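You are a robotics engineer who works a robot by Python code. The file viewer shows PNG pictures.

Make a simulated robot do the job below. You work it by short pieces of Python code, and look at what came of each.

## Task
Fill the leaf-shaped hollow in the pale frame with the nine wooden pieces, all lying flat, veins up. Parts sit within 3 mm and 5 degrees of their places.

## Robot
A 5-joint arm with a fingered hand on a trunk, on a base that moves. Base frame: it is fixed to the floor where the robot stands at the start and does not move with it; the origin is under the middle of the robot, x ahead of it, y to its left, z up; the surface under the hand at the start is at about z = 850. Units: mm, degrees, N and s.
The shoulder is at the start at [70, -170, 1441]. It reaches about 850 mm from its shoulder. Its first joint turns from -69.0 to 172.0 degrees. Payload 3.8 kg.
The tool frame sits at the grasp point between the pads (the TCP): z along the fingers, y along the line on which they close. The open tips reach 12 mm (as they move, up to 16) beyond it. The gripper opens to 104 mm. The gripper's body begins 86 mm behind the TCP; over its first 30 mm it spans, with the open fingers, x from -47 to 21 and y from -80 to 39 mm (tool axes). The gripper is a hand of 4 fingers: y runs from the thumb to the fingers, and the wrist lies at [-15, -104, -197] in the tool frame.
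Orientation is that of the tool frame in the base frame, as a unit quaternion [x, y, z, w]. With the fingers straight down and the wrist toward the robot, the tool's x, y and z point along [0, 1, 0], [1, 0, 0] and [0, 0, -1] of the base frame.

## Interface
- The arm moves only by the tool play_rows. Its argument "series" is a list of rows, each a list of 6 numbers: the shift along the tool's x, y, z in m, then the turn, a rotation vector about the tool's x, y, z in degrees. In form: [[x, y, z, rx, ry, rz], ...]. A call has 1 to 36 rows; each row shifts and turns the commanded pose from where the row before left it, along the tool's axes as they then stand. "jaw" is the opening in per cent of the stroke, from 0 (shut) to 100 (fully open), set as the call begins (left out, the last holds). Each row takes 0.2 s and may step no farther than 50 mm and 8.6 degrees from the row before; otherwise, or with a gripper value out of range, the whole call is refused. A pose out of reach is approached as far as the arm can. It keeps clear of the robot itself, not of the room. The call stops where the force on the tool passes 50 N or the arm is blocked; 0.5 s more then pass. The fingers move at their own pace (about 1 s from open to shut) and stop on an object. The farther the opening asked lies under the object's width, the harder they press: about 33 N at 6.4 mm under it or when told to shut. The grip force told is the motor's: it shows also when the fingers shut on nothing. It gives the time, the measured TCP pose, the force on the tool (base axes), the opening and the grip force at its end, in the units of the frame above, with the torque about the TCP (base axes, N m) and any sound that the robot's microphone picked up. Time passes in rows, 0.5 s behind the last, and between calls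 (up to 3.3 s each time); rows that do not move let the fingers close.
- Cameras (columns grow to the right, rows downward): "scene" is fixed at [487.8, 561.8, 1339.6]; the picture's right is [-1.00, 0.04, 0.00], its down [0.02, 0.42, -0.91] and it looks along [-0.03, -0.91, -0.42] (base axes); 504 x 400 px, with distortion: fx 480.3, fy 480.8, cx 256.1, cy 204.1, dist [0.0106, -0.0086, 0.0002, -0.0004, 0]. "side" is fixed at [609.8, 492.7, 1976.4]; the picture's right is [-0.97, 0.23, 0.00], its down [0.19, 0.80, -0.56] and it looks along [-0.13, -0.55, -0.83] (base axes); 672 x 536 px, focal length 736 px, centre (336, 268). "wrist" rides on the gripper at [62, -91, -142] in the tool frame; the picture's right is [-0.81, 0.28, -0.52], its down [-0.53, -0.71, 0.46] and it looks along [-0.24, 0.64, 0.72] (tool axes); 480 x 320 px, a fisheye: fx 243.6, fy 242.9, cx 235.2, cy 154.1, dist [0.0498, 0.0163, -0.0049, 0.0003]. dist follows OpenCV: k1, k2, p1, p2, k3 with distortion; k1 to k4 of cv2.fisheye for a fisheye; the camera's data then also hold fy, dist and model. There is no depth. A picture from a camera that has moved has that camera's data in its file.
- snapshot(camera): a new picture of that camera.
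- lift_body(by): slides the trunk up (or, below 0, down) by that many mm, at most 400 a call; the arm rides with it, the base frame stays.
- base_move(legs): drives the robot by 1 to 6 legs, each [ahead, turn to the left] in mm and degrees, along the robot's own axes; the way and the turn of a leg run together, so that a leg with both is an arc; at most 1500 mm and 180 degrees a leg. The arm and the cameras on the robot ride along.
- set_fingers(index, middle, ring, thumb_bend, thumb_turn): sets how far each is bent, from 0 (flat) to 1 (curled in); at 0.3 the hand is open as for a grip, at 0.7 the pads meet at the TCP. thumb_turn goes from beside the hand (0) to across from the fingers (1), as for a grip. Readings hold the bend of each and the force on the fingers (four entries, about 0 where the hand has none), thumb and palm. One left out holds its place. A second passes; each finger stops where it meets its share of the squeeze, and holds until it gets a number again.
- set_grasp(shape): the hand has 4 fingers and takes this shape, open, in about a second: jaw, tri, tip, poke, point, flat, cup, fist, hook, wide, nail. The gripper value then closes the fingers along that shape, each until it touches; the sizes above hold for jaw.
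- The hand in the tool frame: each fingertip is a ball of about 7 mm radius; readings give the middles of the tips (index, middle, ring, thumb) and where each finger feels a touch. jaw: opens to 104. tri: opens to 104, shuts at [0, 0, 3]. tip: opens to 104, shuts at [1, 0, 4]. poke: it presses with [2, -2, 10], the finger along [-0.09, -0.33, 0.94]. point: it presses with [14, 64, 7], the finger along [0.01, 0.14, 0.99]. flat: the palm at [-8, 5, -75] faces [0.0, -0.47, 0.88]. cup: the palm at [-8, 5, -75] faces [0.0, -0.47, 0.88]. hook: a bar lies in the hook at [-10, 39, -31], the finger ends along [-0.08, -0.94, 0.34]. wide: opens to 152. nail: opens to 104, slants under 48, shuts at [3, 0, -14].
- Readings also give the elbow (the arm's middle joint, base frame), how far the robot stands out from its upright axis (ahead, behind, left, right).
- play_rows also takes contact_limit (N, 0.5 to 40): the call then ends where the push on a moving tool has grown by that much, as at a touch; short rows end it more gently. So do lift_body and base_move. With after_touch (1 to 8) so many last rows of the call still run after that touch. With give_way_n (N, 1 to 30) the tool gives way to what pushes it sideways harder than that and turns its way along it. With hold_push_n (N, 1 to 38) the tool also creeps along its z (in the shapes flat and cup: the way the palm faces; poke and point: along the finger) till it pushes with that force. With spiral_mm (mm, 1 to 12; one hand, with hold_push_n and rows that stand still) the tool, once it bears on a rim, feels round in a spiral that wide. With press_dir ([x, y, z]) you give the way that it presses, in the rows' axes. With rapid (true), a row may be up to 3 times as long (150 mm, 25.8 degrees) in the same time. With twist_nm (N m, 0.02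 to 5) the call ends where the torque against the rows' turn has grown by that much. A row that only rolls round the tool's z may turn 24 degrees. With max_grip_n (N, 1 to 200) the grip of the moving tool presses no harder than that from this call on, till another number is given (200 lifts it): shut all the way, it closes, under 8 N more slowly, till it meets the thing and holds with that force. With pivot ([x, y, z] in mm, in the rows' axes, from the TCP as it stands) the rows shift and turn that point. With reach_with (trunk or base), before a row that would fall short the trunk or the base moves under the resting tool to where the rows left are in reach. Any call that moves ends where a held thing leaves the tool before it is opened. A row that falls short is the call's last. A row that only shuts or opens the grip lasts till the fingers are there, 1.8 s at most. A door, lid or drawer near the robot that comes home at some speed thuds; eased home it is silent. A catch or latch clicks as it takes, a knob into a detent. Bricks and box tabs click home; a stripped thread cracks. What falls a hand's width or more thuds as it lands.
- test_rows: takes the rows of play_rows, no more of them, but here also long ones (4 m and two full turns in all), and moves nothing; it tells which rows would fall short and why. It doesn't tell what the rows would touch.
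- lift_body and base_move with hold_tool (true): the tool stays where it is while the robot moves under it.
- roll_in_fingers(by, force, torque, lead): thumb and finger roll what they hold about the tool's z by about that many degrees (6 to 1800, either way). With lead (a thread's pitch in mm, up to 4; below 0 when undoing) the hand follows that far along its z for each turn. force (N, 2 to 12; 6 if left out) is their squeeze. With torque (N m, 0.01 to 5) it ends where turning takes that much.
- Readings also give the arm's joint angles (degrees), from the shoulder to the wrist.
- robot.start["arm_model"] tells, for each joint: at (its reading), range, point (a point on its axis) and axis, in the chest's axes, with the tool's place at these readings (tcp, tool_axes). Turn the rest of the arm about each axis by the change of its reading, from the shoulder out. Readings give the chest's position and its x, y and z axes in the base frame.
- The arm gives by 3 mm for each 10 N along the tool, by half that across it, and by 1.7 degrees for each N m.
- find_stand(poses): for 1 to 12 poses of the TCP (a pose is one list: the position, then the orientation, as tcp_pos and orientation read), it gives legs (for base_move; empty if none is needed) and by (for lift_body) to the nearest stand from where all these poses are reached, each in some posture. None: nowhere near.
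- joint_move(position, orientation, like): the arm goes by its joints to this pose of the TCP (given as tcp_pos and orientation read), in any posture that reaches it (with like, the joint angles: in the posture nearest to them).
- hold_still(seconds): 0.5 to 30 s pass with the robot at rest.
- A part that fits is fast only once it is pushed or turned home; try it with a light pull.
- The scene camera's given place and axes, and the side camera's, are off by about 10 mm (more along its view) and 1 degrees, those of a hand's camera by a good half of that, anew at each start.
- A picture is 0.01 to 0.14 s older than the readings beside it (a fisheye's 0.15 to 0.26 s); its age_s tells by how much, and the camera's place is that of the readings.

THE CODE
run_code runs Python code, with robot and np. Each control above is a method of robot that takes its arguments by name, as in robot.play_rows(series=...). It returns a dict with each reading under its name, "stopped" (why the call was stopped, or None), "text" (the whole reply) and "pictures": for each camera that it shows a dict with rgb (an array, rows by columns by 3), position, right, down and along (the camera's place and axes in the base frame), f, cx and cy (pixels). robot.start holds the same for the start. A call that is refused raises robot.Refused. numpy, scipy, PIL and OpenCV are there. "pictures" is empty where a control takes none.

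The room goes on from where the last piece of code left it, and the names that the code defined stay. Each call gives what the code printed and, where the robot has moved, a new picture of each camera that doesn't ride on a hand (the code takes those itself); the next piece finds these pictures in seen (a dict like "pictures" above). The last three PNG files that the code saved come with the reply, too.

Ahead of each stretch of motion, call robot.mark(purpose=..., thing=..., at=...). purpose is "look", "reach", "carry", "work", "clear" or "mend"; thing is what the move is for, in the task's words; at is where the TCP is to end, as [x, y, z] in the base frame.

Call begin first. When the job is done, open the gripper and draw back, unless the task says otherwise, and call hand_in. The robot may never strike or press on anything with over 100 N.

Request:
begin()

```text
The code runs in /workdir/runs/start0.
clock: 0.0
tcp_pos: [348.8, -486.8, 980.0]
orientation: [0.707, 0.707, -0.001, 0.0]
contact_force: [0.2, 0.5, 0.0]
torque: [0.02, 0.0, 0.01]
finger_gap: 103.5
grasp_force: 0.1
shape: jaw
bend: [0.3, 0.3, 0.3, 0.3, 0.97]
finger forces: [0.0, 0.1, 0.0, 0.0, 0.0, 0.1]
fingertips: [[5.4, 58.0, 3.4], [-11.0, 58.8, 4.2], [-28.2, 59.0, -0.1], [0.5, -58.8, 1.8]]
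joint angles: [-53.0, 86.6, 0.0, 97.3, 0.0, -7.3, 86.6]
elbow: [71.6, -510.4, 1404.9]
trunk travel left (down, up): [-894.0, 46.0]
robot x, y, heading: [2.0, 0.5, -0.2]
stands out: [424.0, 272.0, 309.0, 575.0]
chest position: [-0.2, 0.1, 1441.9]
chest axes: [[1.0, 0.0, 0.0], [0.0, 1.0, 0.0003], [0.0, -0.0003, 1.0]]
at 0 s; pictures: scene, side
```

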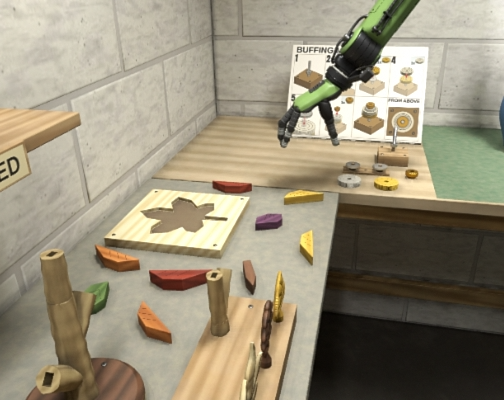

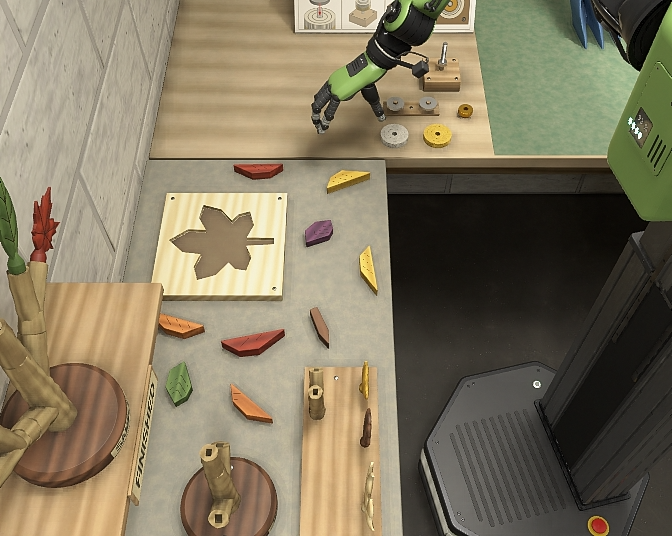

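```python
import numpy as np, cv2, os, json
from PIL import Image
print(robot.start.keys())
print(robot.start['arm_model'])
for k,v in robot.start['pictures'].items():
    print(k,{a:(b if a!='rgb' else b.shape) for a,b in v.items()})
def save(img,name,crop=None,s=1,interp=cv2.INTER_CUBIC):
    if crop is not None:
        x0,y0,x1,y1=crop; img=img[y0:y1,x0:x1]
    img=cv2.resize(img,None,fx=s,fy=s,interpolation=interp)
    Image.fromarray(img).save(name)
P0=robot.start['pictures']
save(P0['side']['rgb'],'a.png',(130,140,410,440),4)
save(P0['scene']['rgb'],'b.png',(70,160,350,360),4)
w=robot.snapshot(camera='wrist')
print(w['text'])
save(w['pictures']['wrist']['rgb'],'c.png',None,2.5)
print({a:(b if a!='rgb' else b.shape) for a,b in w['pictures']['wrist'].items()})
```

```text
dict_keys(['stopped', 'text', 'clock', 'tcp_pos', 'orientation', 'contact_force', 'torque', 'finger_gap', 'grasp_force', 'shape', 'bend', 'finger forces', 'fingertips', 'joint angles', 'elbow', 'trunk travel left (down, up)', 'robot x, y, heading', 'stands out', 'chest position', 'chest axes', 'pictures', 'arm_model'])
{'at': [-53.0, 86.6, 0.0, 97.34, 0.0, -7.35, 86.6], 'range': [[-66.0, 170.0], [-23.0, 147.0], [0.0, 0.0], [2.0, 144.0], [0.0, 0.0], [-115.0, 115.0], [-172.0, 172.0]], 'point': [[70.0, -100.0, 0.1], [70.0, -169.1, 0.1], [65.2, -270.8, -3.5], [71.7, -508.1, -35.6], [127.3, -525.9, -111.1], [243.5, -501.3, -262.9], [276.7, -501.4, -306.8]], 'axis': [[0.0, -1.0, 0.0003], [-0.6018, 0.0002, 0.7986], [0.0, 0.0, 0.0], [0.7972, -0.0591, 0.6008], [0.0, 0.0, 0.0], [0.7972, -0.0591, 0.6008], [0.6018, -0.0003, -0.7986]], 'slides': [False, False, False, False, False, False, False], 'tcp': [348.0, -486.4, -460.1], 'tool_axes': [[0.0001, 1.0, -0.0003], [1.0, -0.0001, 0.0], [0.0, -0.0003, -1.0]]}
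scene {'position': array([ 487.8,  561.8, 1339.6]), 'right': array([-0.9993,  0.0374,  0.    ]), 'down': array([ 0.0158,  0.4222, -0.9064]), 'along': array([-0.0339, -0.9057, -0.4225]), 'f': 480.3, 'cx': 256.1, 'cy': 204.1, 'fy': 480.8, 'dist': array([ 0.0106, -0.0086,  0.0002, -0.0004,  0.    ]), 'model': 'radial', 'age_s': 0.117, 'rgb': (400, 504, 3)}
wrist {'position': array([ 259.1, -424.2, 1124. ]), 'right': array([ 0.2747, -0.8104,  0.5174]), 'down': array([-0.7133, -0.5326, -0.4555]), 'along': array([ 0.6447, -0.244 , -0.7244]), 'f': 243.6, 'cx': 235.2, 'cy': 154.1, 'fy': 242.9, 'dist': array([ 0.0498,  0.0163, -0.0049,  0.0003]), 'model': 'fisheye', 'age_s': 0.219, 'rgb': (320, 480, 3)}
side {'position': array([ 609.8,  492.7, 1976.4]), 'right': array([-0.9722,  0.2342,  0.    ]), 'down': array([ 0.1933,  0.8024, -0.5646]), 'along': array([-0.1322, -0.5489, -0.8254]), 'f': 736.3, 'cx': 336.0, 'cy': 268.0, 'age_s': 0.06, 'rgb': (536, 672, 3)}
taken
{'position': array([ 259.1, -424.2, 1124. ]), 'right': array([ 0.2747, -0.8104,  0.5174]), 'down': array([-0.7133, -0.5326, -0.4555]), 'along': array([ 0.6447, -0.244 , -0.7244]), 'f': 243.6, 'cx': 235.2, 'cy': 154.1, 'fy': 242.9, 'dist': array([ 0.0498,  0.0163, -0.0049,  0.0003]), 'model': 'fisheye', 'age_s': 0.219, 'rgb': (320, 480, 3)}
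at 0 s; pictures: a.png, b.png, c.png
```

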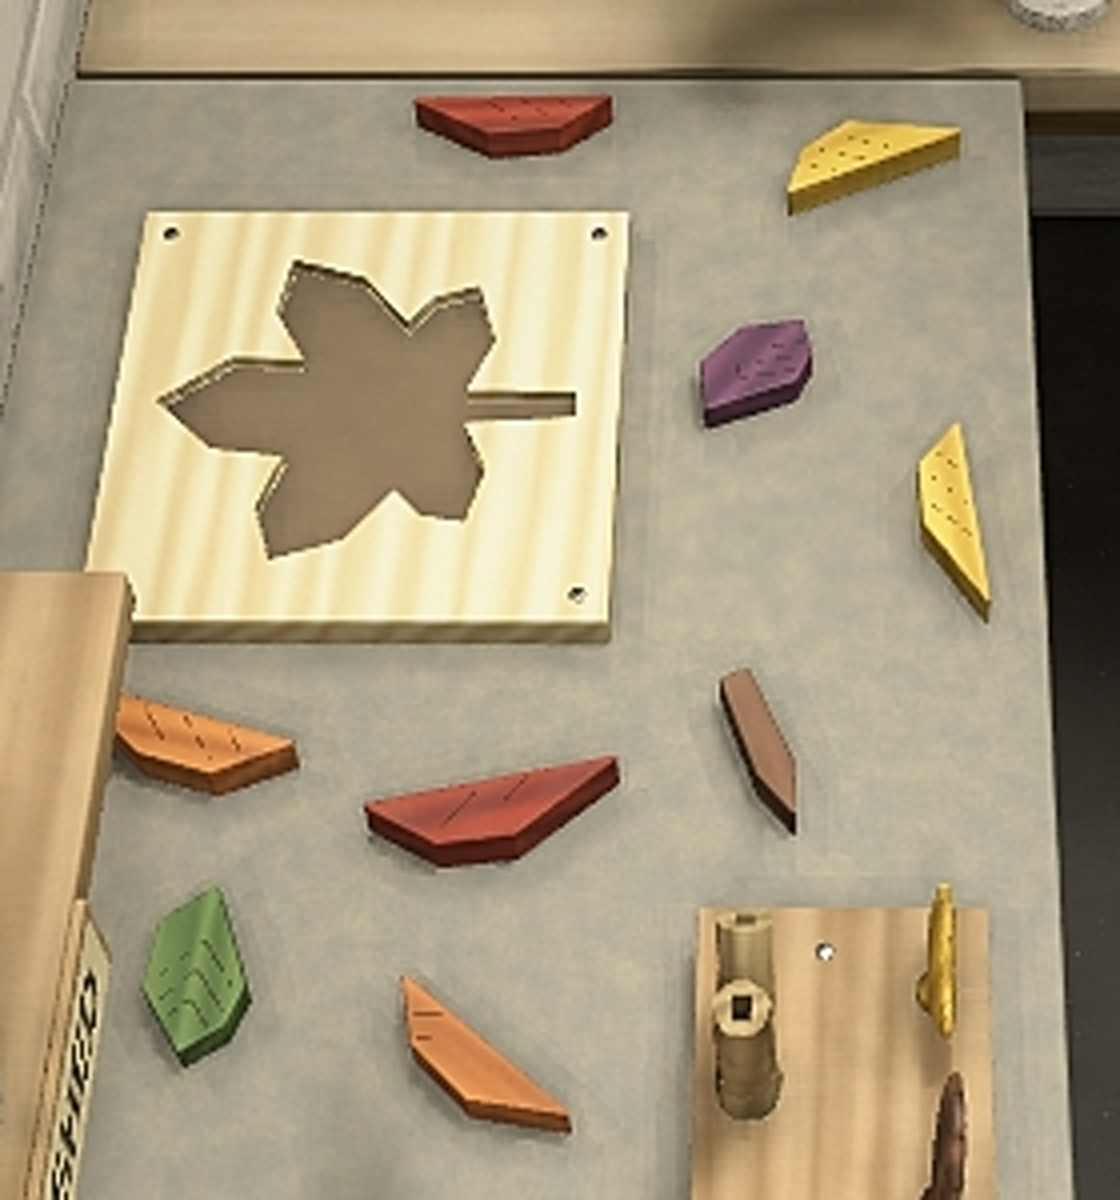

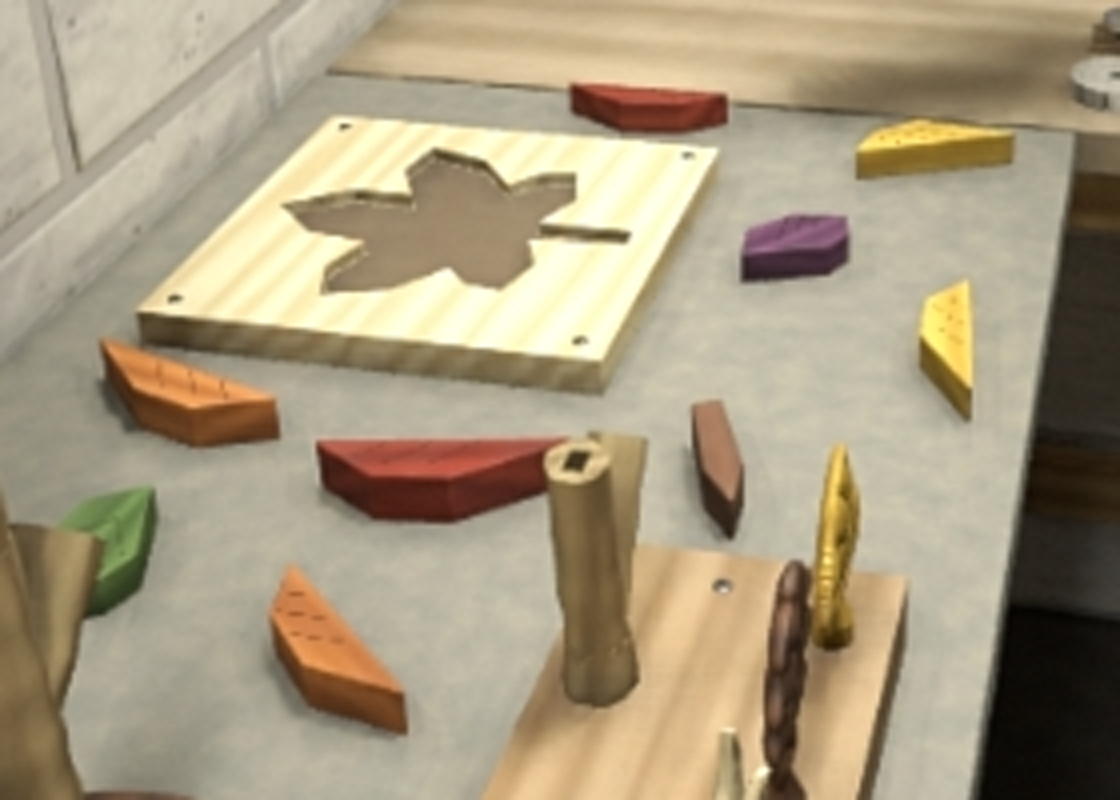

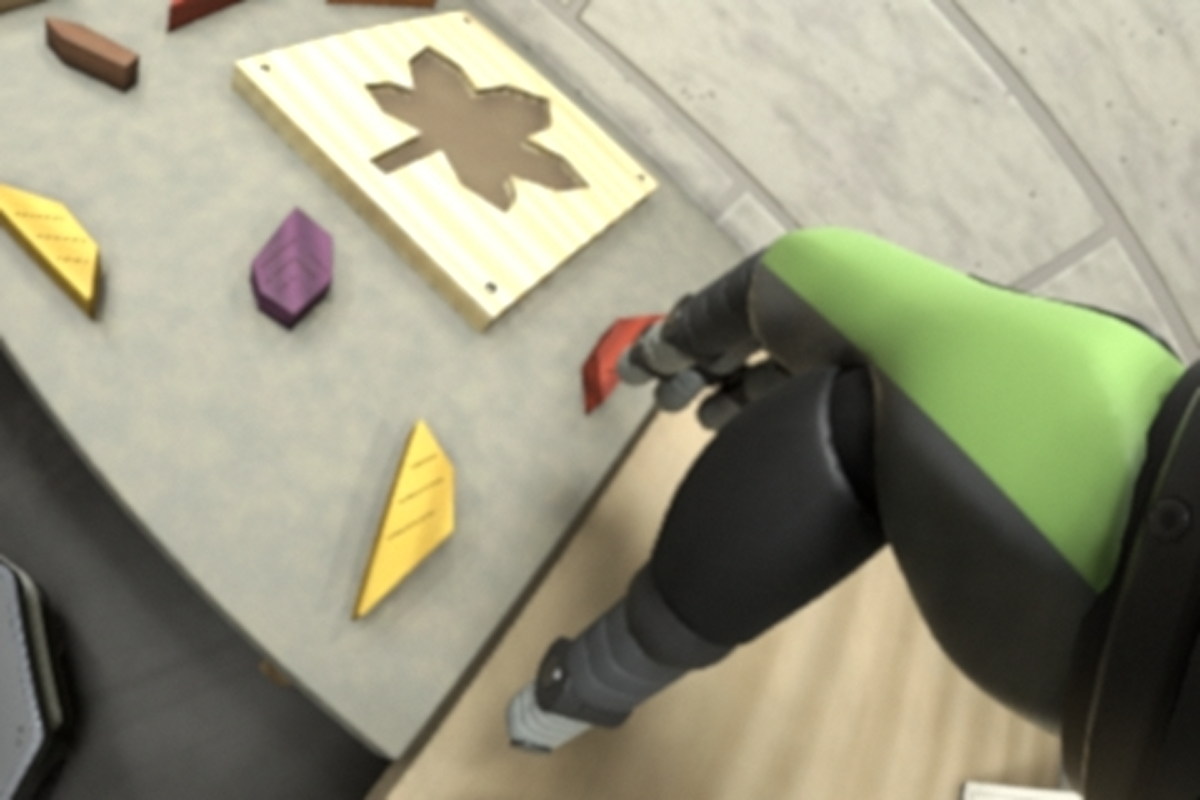

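```python
from scipy.spatial.transform import Rotation as Rot
from scipy.optimize import least_squares
def camR(c): 
    R=np.array([c['right'],c['down'],c['along']],float)
    U,_,Vt=np.linalg.svd(R); return U@Vt
def proj(c,P):
    P=np.atleast_2d(np.asarray(P,float))
    X=(P-c['position'])@camR(c).T
    m=c.get('model'); fx=c['f']; fy=c.get('fy',fx)
    if m=='fisheye':
        r=np.hypot(X[:,0],X[:,1]); th=np.arctan2(r,X[:,2]); k=c['dist']
        thd=th*(1+k[0]*th**2+k[1]*th**4+k[2]*th**6+k[3]*th**8)
        s=thd/np.maximum(r,1e-9); x=X[:,0]*s;y=X[:,1]*s
    else:
        x=X[:,0]/X[:,2];y=X[:,1]/X[:,2]
        if m=='radial':
            k1,k2,p1,p2,k3=c['dist']; r2=x*x+y*y; d=1+k1*r2+k2*r2**2+k3*r2**3
            x,y=x*d+2*p1*x*y+p2*(r2+2*x*x), y*d+p1*(r2+2*y*y)+2*p2*x*y
    return np.stack([fx*x+c['cx'],fy*y+c['cy']],1)
def ray(c,uv):
    uv=np.atleast_2d(np.asarray(uv,float)); fx=c['f']; fy=c.get('fy',fx); m=c.get('model')
    x=(uv[:,0]-c['cx'])/fx;y=(uv[:,1]-c['cy'])/fy
    if m=='fisheye':
        thd=np.hypot(x,y); th=thd.copy(); k=c['dist']
        for i in range(20): th=thd/(1+k[0]*th**2+k[1]*th**4+k[2]*th**6+k[3]*th**8)
        s=np.sin(th)/np.maximum(thd,1e-9); d=np.stack([x*s,y*s,np.cos(th)],1)
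    else:
        if m=='radial':
            k1,k2,p1,p2,k3=c['dist']; x0,y0=x.copy(),y.copy()
            for i in range(10):
                r2=x*x+y*y; dd=1+k1*r2+k2*r2**2+k3*r2**3
                x,y=(x0-2*p1*x*y-p2*(r2+2*x*x))/dd,(y0-p1*(r2+2*y*y)-2*p2*x*y)/dd
        d=np.stack([x,y,np.ones_like(x)],1); d/=np.linalg.norm(d,axis=1)[:,None]
    return d@camR(c)
def onz(c,uv,z):
    d=ray(c,uv); t=(z-c['position'][2])/d[:,2]; return c['position']+d*t[:,None]
def ortho(c,z,box,s=3,interp=cv2.INTER_CUBIC):
    # image: right = -y , down = -x  (robot's view from above)
    x0,x1,y0,y1=box
    ys=y1-(np.arange(int((y1-y0)*s))+.5)/s; xs=x1-(np.arange(int((x1-x0)*s))+.5)/s
    Y,X=np.meshgrid(ys,xs)
    uv=proj(c,np.stack([X.ravel(),Y.ravel(),np.full(X.size,z)],1)).reshape(X.shape+(2,)).astype(np.float32)
    return cv2.remap(c['rgb'],uv[...,0],uv[...,1],interp)
def o2p(box,s,xy):
    xy=np.atleast_2d(xy); return np.stack([(box[3]-xy[:,1])*s-.5,(box[1]-xy[:,0])*s-.5],1)
def grid(img,box,s,step=50):
    img=img.copy()
    for x in range(int(np.ceil(box[0]/step))*step,int(box[1])+1,step):
        v=int(round((box[1]-x)*s-.5)); cv2.line(img,(0,v),(12,v),(255,0,255),1); cv2.putText(img,str(x),(14,v+4),0,.4,(255,0,255),1)
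    for y in range(int(np.ceil(box[2]/step))*step,int(box[3])+1,step):
        u=int(round((box[3]-y)*s-.5)); cv2.line(img,(u,0),(u,12),(255,0,255),1); cv2.putText(img,str(y),(u-12,24),0,.4,(255,0,255),1)
    for x in range(int(np.ceil(box[0]/step))*step,int(box[1])+1,step):
        for y in range(int(np.ceil(box[2]/step))*step,int(box[3])+1,step):
            u,v=o2p(box,s,[x,y])[0]; cv2.circle(img,(int(round(u)),int(round(v))),1,(255,0,255),-1)
    return img
box=(280,850,-550,250)
for n,f in (('side','a.png'),('scene','b.png'),('wrist','c.png')):
    Image.fromarray(grid(ortho(P0[n],865,box,1.6),box,1.6)).save(f)
print([np.abs(robot.snapshot(camera=n)['pictures'][n]['rgb'].astype(int)-P0[n]['rgb']).mean() for n in ('side','scene','wrist')])
```

```text
[np.float64(0.7986601590262971), np.float64(0.8360747354497354), np.float64(11.118604600694445)]
at 0 s; pictures: a.png, b.png, c.png
```

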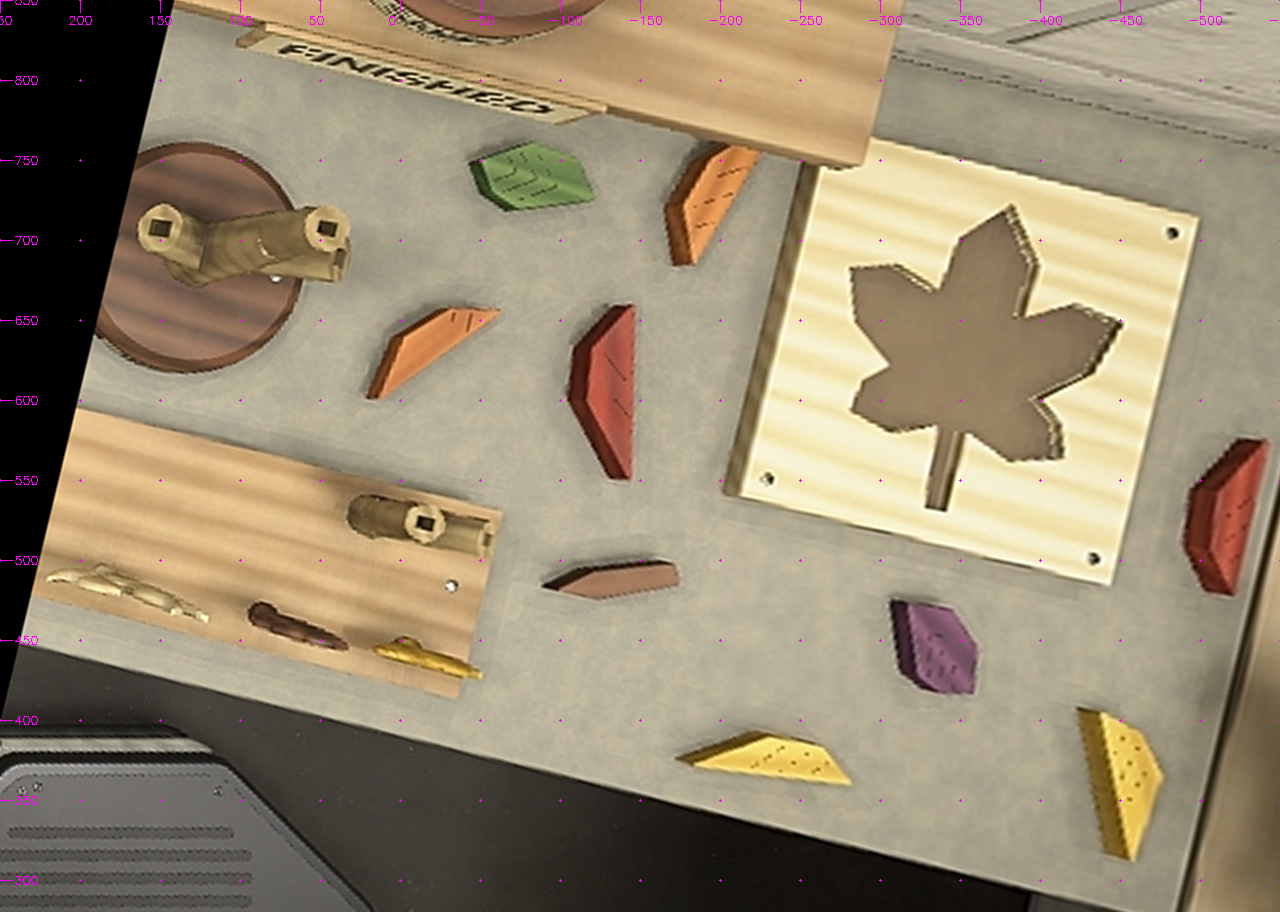

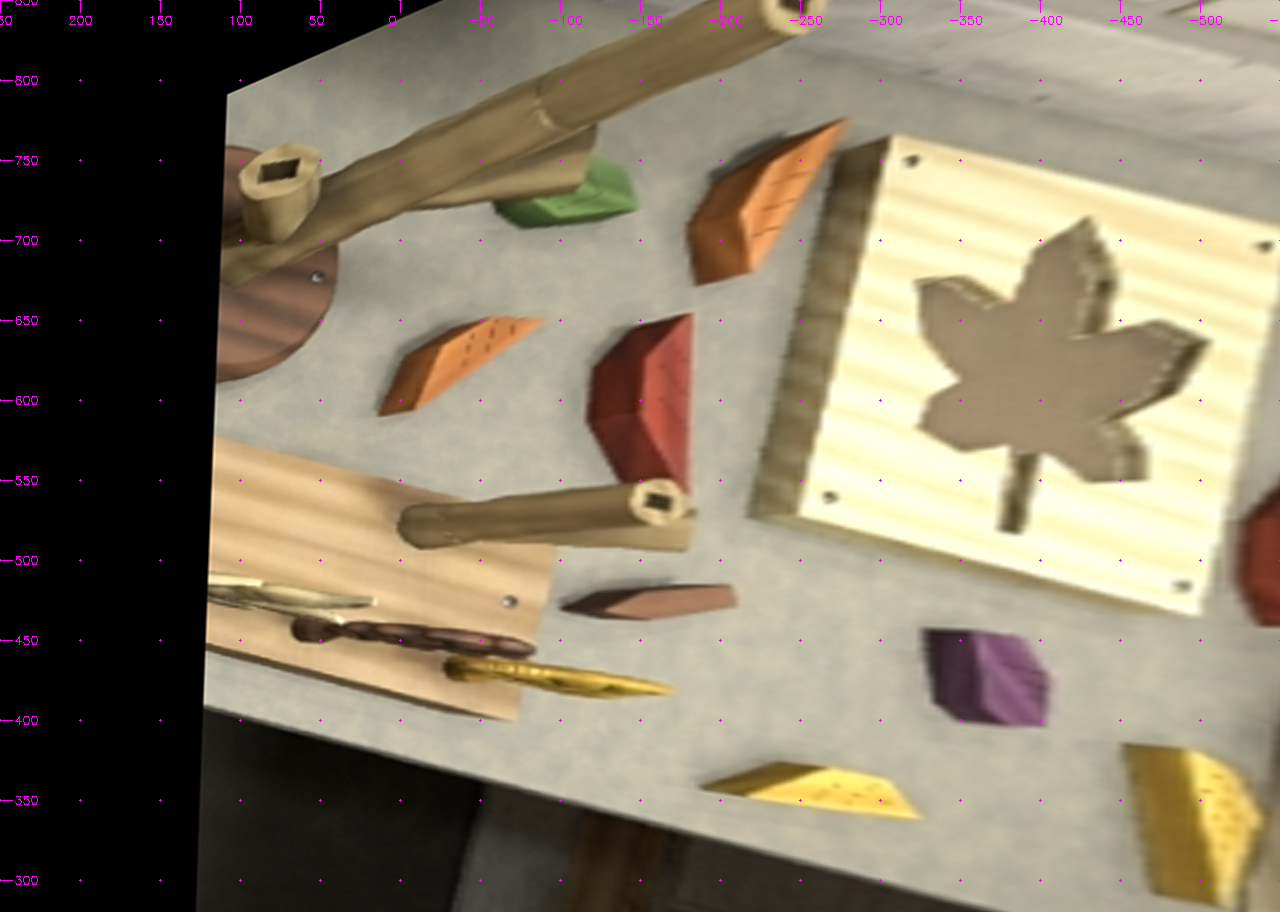

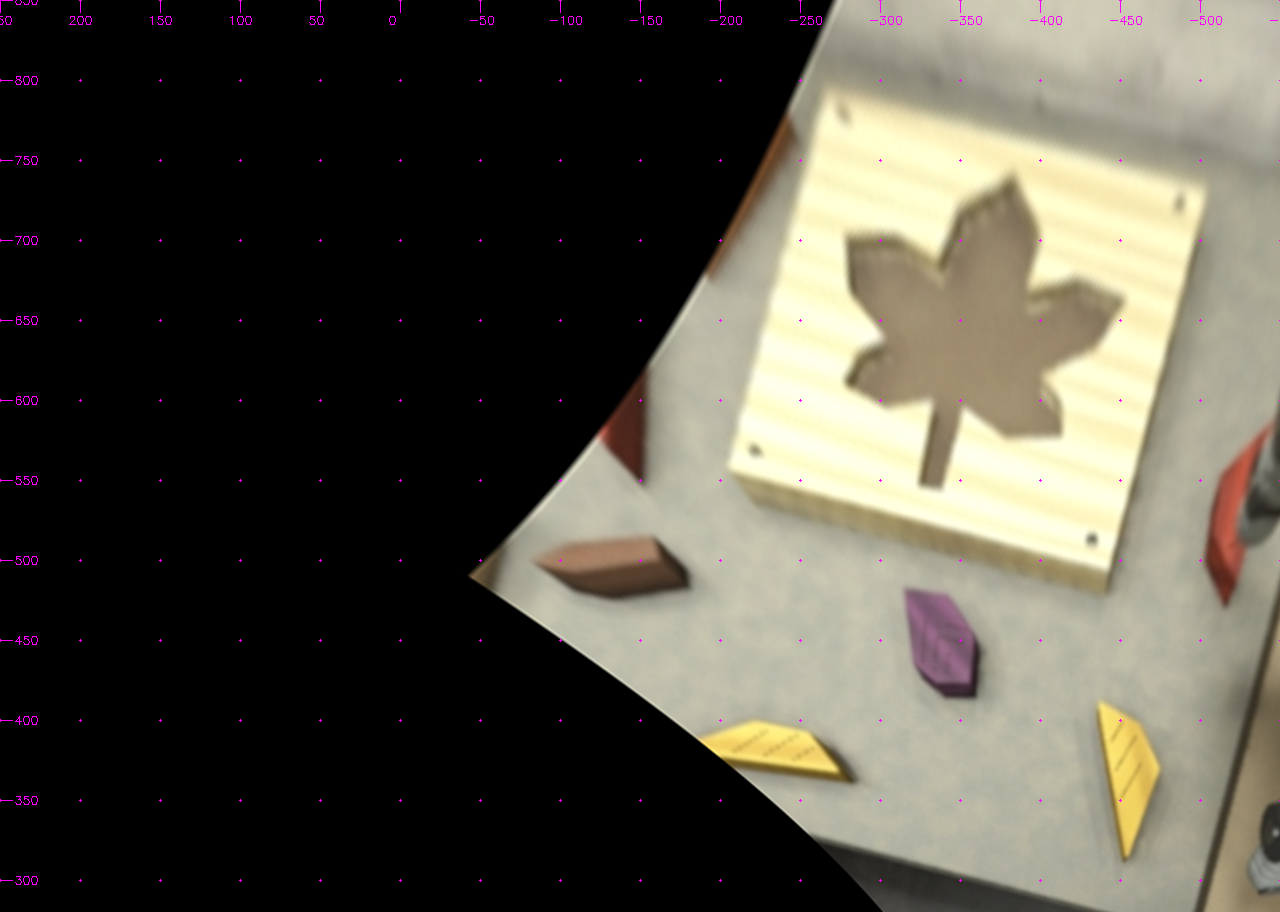

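```python
def snapavg(n,k=6):
    ps=[robot.snapshot(camera=n)['pictures'][n] for i in range(k)]
    c=dict(ps[-1]); st=np.array([p['rgb'] for p in ps],float)
    c['rgb']=np.clip(st.mean(0)+.5,0,255).astype(np.uint8); c['sd']=st.std(0).mean(); return c
A0={n:snapavg(n) for n in ('side','scene','wrist')}
print({n:A0[n]['sd'] for n in A0})
def zoom(c,crop,s,name=None,pts=None,polys=None,step=10):
    x0,y0,x1,y1=crop
    img=cv2.resize(c['rgb'][y0:y1,x0:x1],None,fx=s,fy=s,interpolation=cv2.INTER_CUBIC)
    f=lambda p:((np.asarray(p,float)-[x0,y0]+.5)*s-.5)
    for x in range(-(-x0//step)*step,x1,step):
        u=int(round(f([x,0])[0])); cv2.line(img,(u,0),(u,8),(255,0,255),1); cv2.putText(img,str(x),(u-12,20),0,.4,(255,0,255),1)
    for y in range(-(-y0//step)*step,y1,step):
        v=int(round(f([0,y])[1])); cv2.line(img,(0,v),(8,v),(255,0,255),1); cv2.putText(img,str(y),(10,v+4),0,.4,(255,0,255),1)
    if pts is not None:
        for p in pts: 
            q=f(p); cv2.circle(img,(int(q[0]*16),int(q[1]*16)),3*16,(0,255,255),1,cv2.LINE_AA,4)
    if polys is not None:
        for p in polys: cv2.polylines(img,[(f(p)*16).astype(np.int32)],True,(0,255,255),1,cv2.LINE_AA,4)
    if name: Image.fromarray(img).save(name)
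    return img
zoom(A0['side'],(145,185,295,305),8,'a.png')
zoom(A0['scene'],(100,180,255,265),8,'b.png')
zoom(A0['wrist'],(85,0,275,140),6,'c.png');
```

```text
{'side': np.float64(0.662195139477464), 'scene': np.float64(0.6875048737996585), 'wrist': np.float64(8.752757386024578)}
at 0 s; pictures: a.png, b.png, c.png
```

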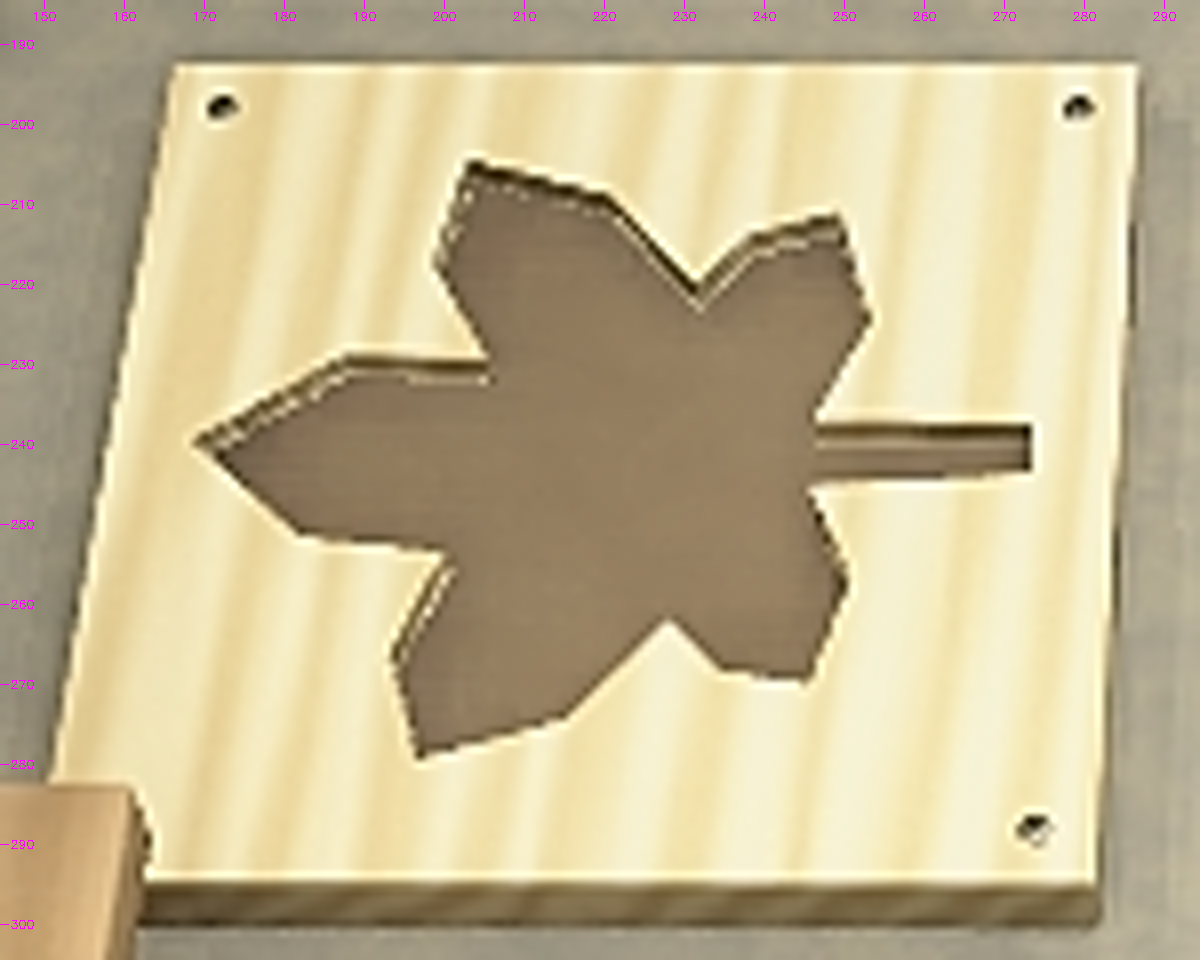

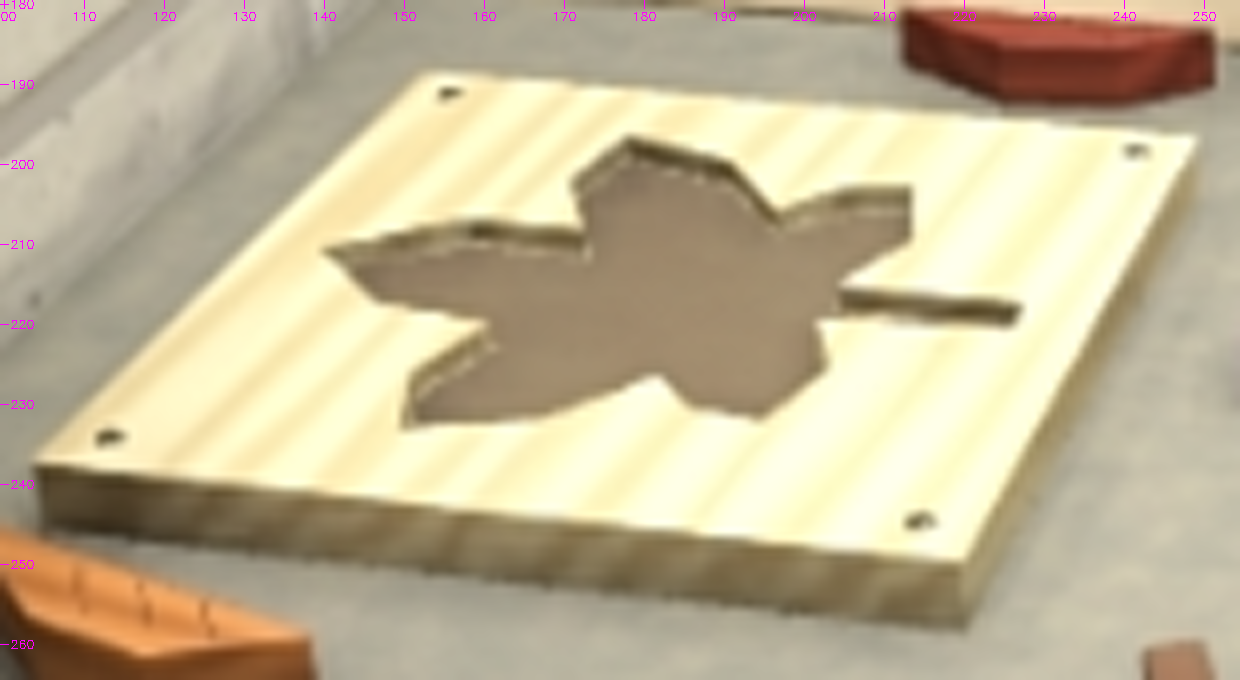

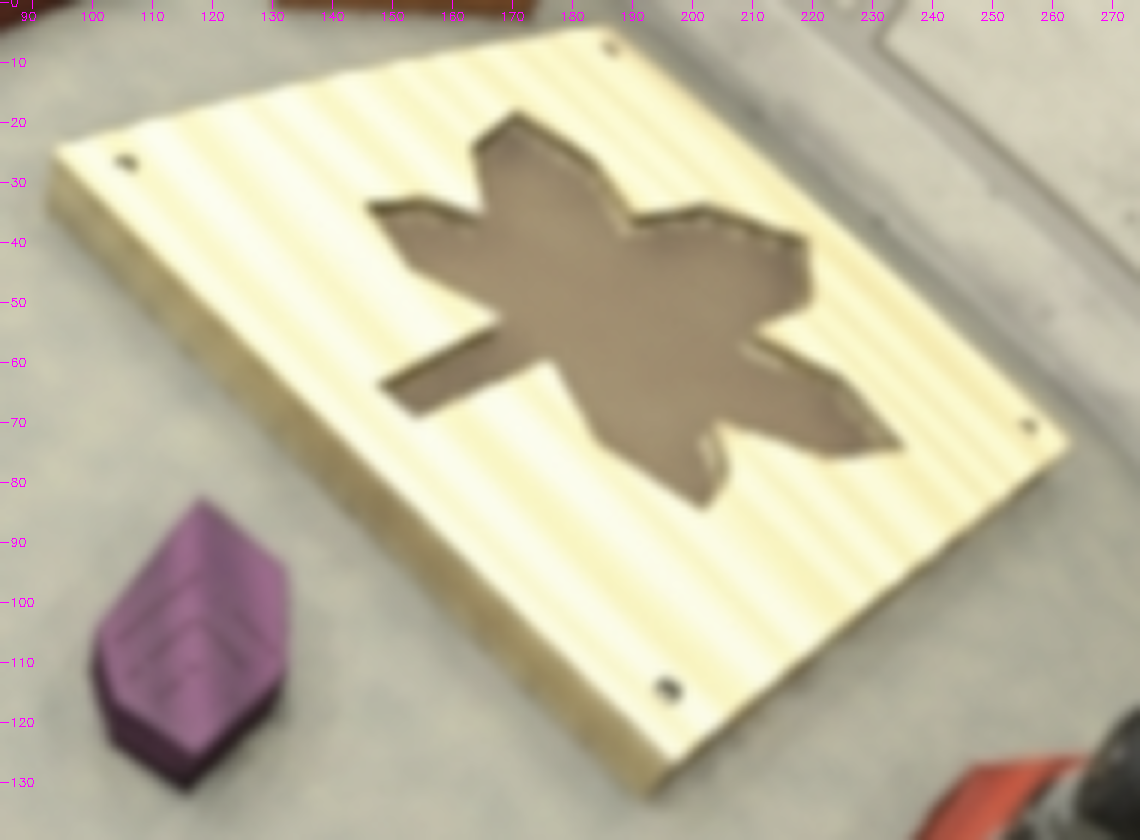

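```python
def unz(pts,crop,s): return (np.array(pts,float)+.5)/s-.5+np.array(crop[:2])
leaf_obs={
'side':unz([(192,441),(346,353),(489,360),(433,264),(467,158),(610,196),(698,287),(751,234),(840,212),(873,319),(814,422),(1033,423),(1033,471),(808,487),(850,580),(808,684),(722,671),(668,620),(566,718),(416,760),(391,657),(445,552),(298,536)],(145,185),8),
'scene':unz([(320,250),(470,219),(582,229),(570,182),(627,135),(733,161),(779,210),(846,186),(913,185),(912,239),(838,286),(1023,302),(1014,327),(817,321),(829,368),(762,420),(690,408),(660,376),(541,418),(401,430),(411,374),(487,322),(375,302)],(100,180),8),
'wrist':unz([(808,238),(813,299),(755,330),(842,378),(907,450),(830,461),(718,422),(730,467),(705,513),(598,441),(551,361),(417,417),(376,384),(499,317),(410,269),(364,204),(421,195),(483,213),(471,150),(516,110),(592,155),(635,214),(706,203)],(85,0),6)}
N=np.nan
# FR,NR,NL,FL corners, then screws
fr_obs={'side':unz([(174,64),(1139,65),(1097,882),(N,N),(222,106),(1078,106),(1034,828),(N,N)],(145,185),8),
'scene':unz([(423,71),(1199,137),(966,561),(31,463),(450,93),(1136,151),(920,521),(109,437)],(100,180),8),
'wrist':unz([(1073,440),(674,762),(52,150),(612,23),(1029,426),(668,689),(126,162),(611,47)],(85,0),6)}
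zoom(A0['side'],(225,155,390,300),7,'a.png')
zoom(A0['side'],(150,300,340,430),7,'b.png')
zoom(A0['wrist'],(0,0,280,260),4,'c.png');
```

```text
at 0 s; pictures: a.png, b.png, c.png
```

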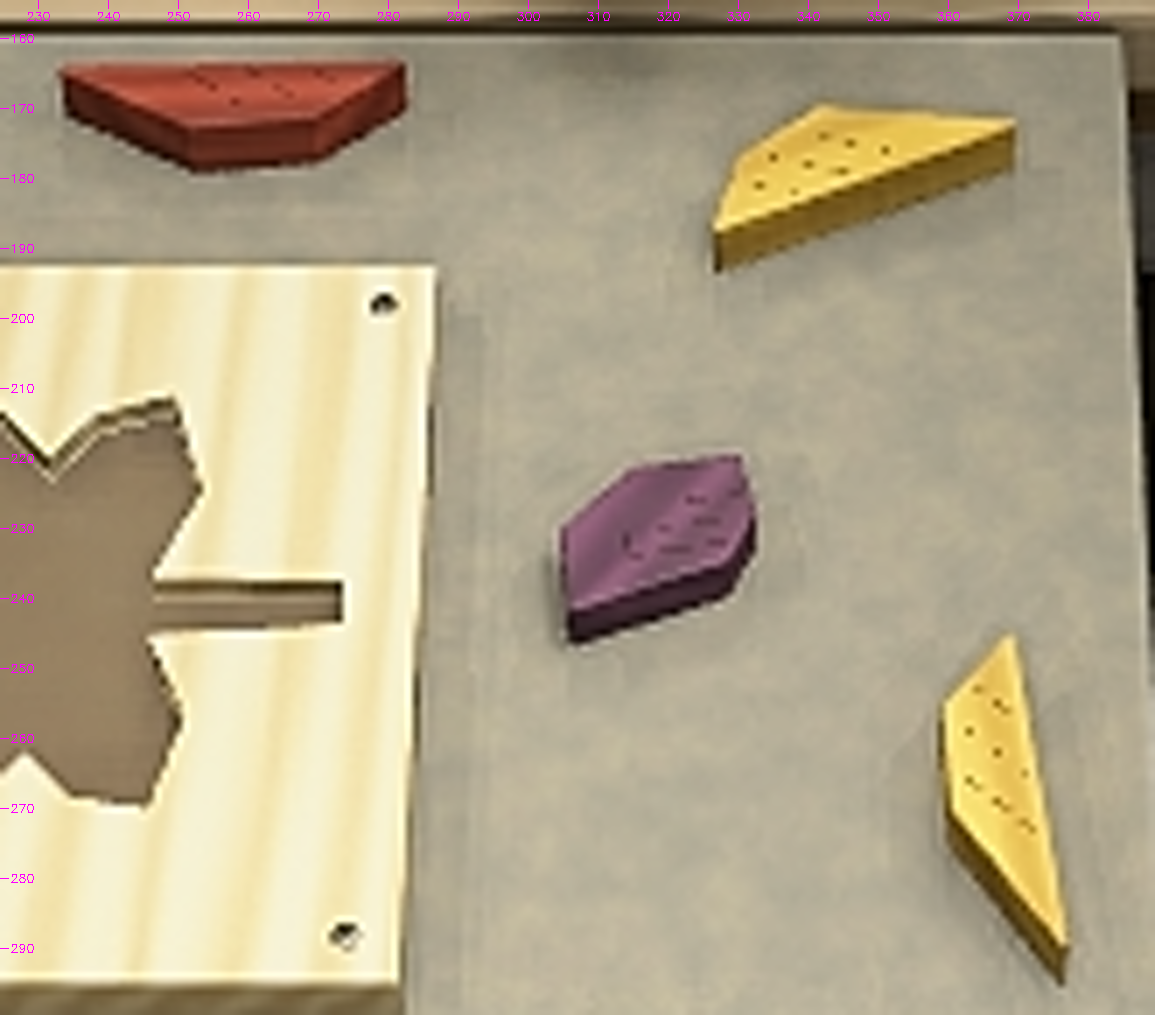

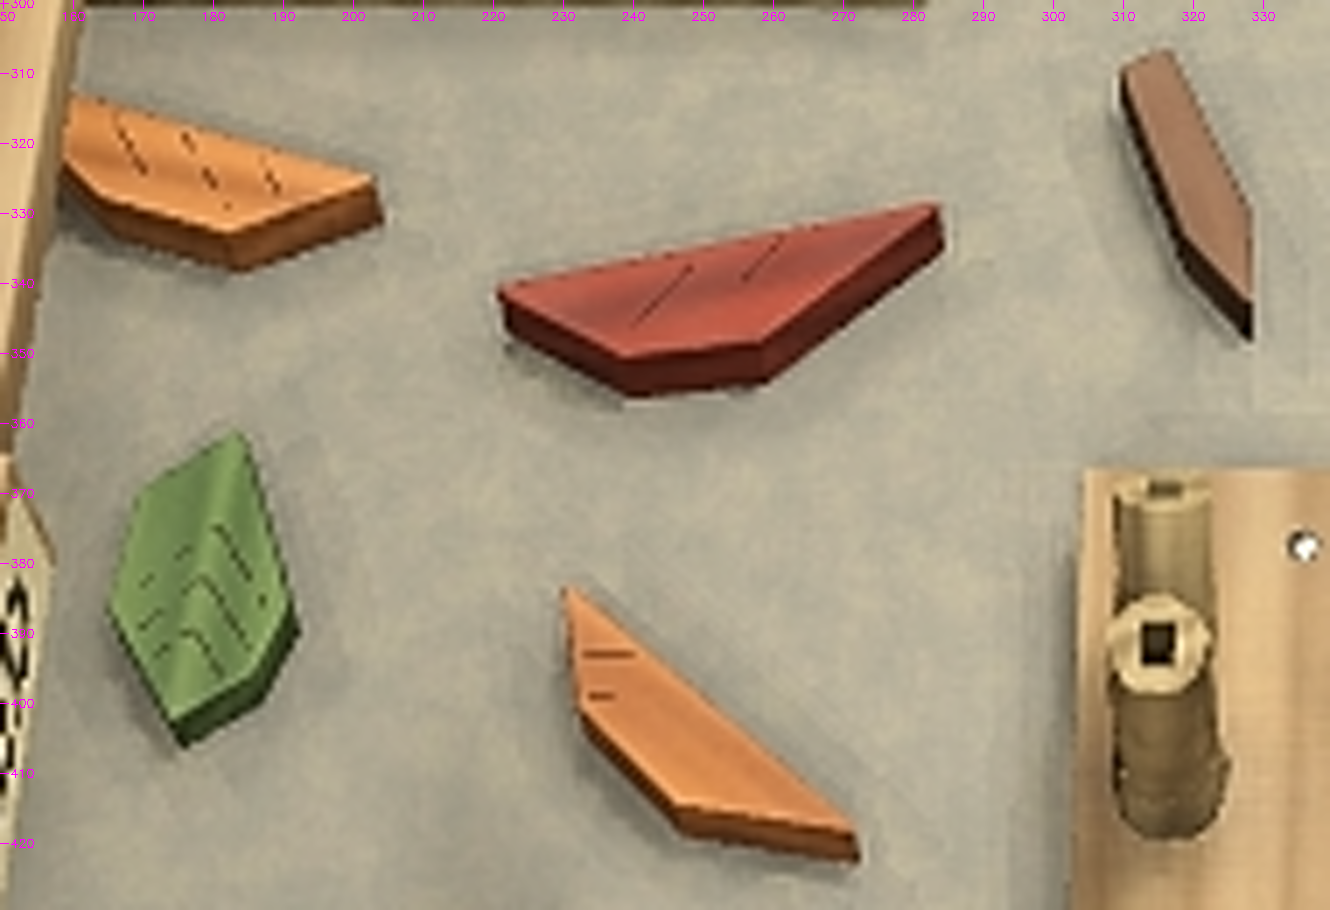

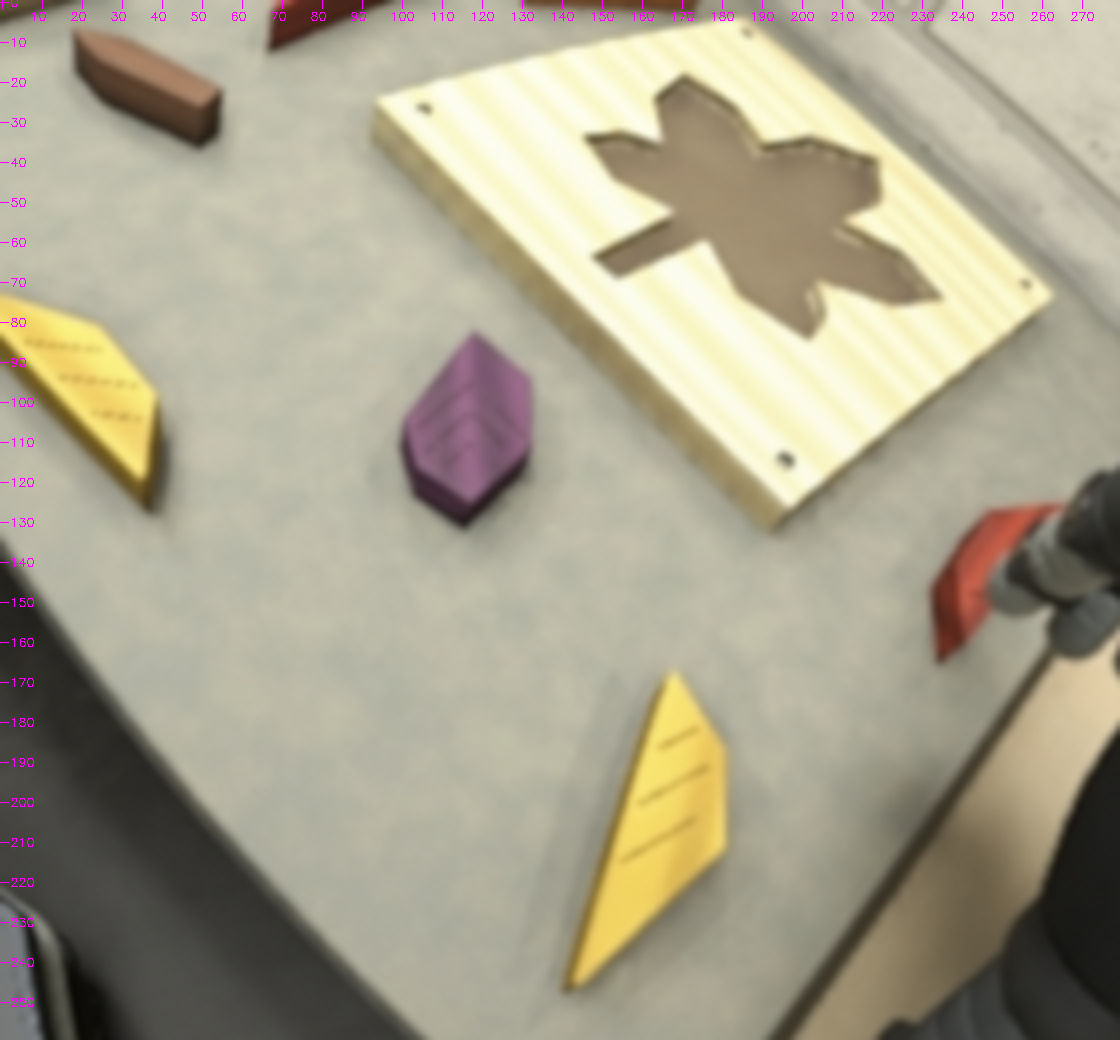

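```python
zoom(A0['scene'],(205,172,335,275),9,'a.png')
zoom(A0['scene'],(75,235,270,350),7,'b.png');
```

```text
at 0 s; pictures: a.png, b.png
```

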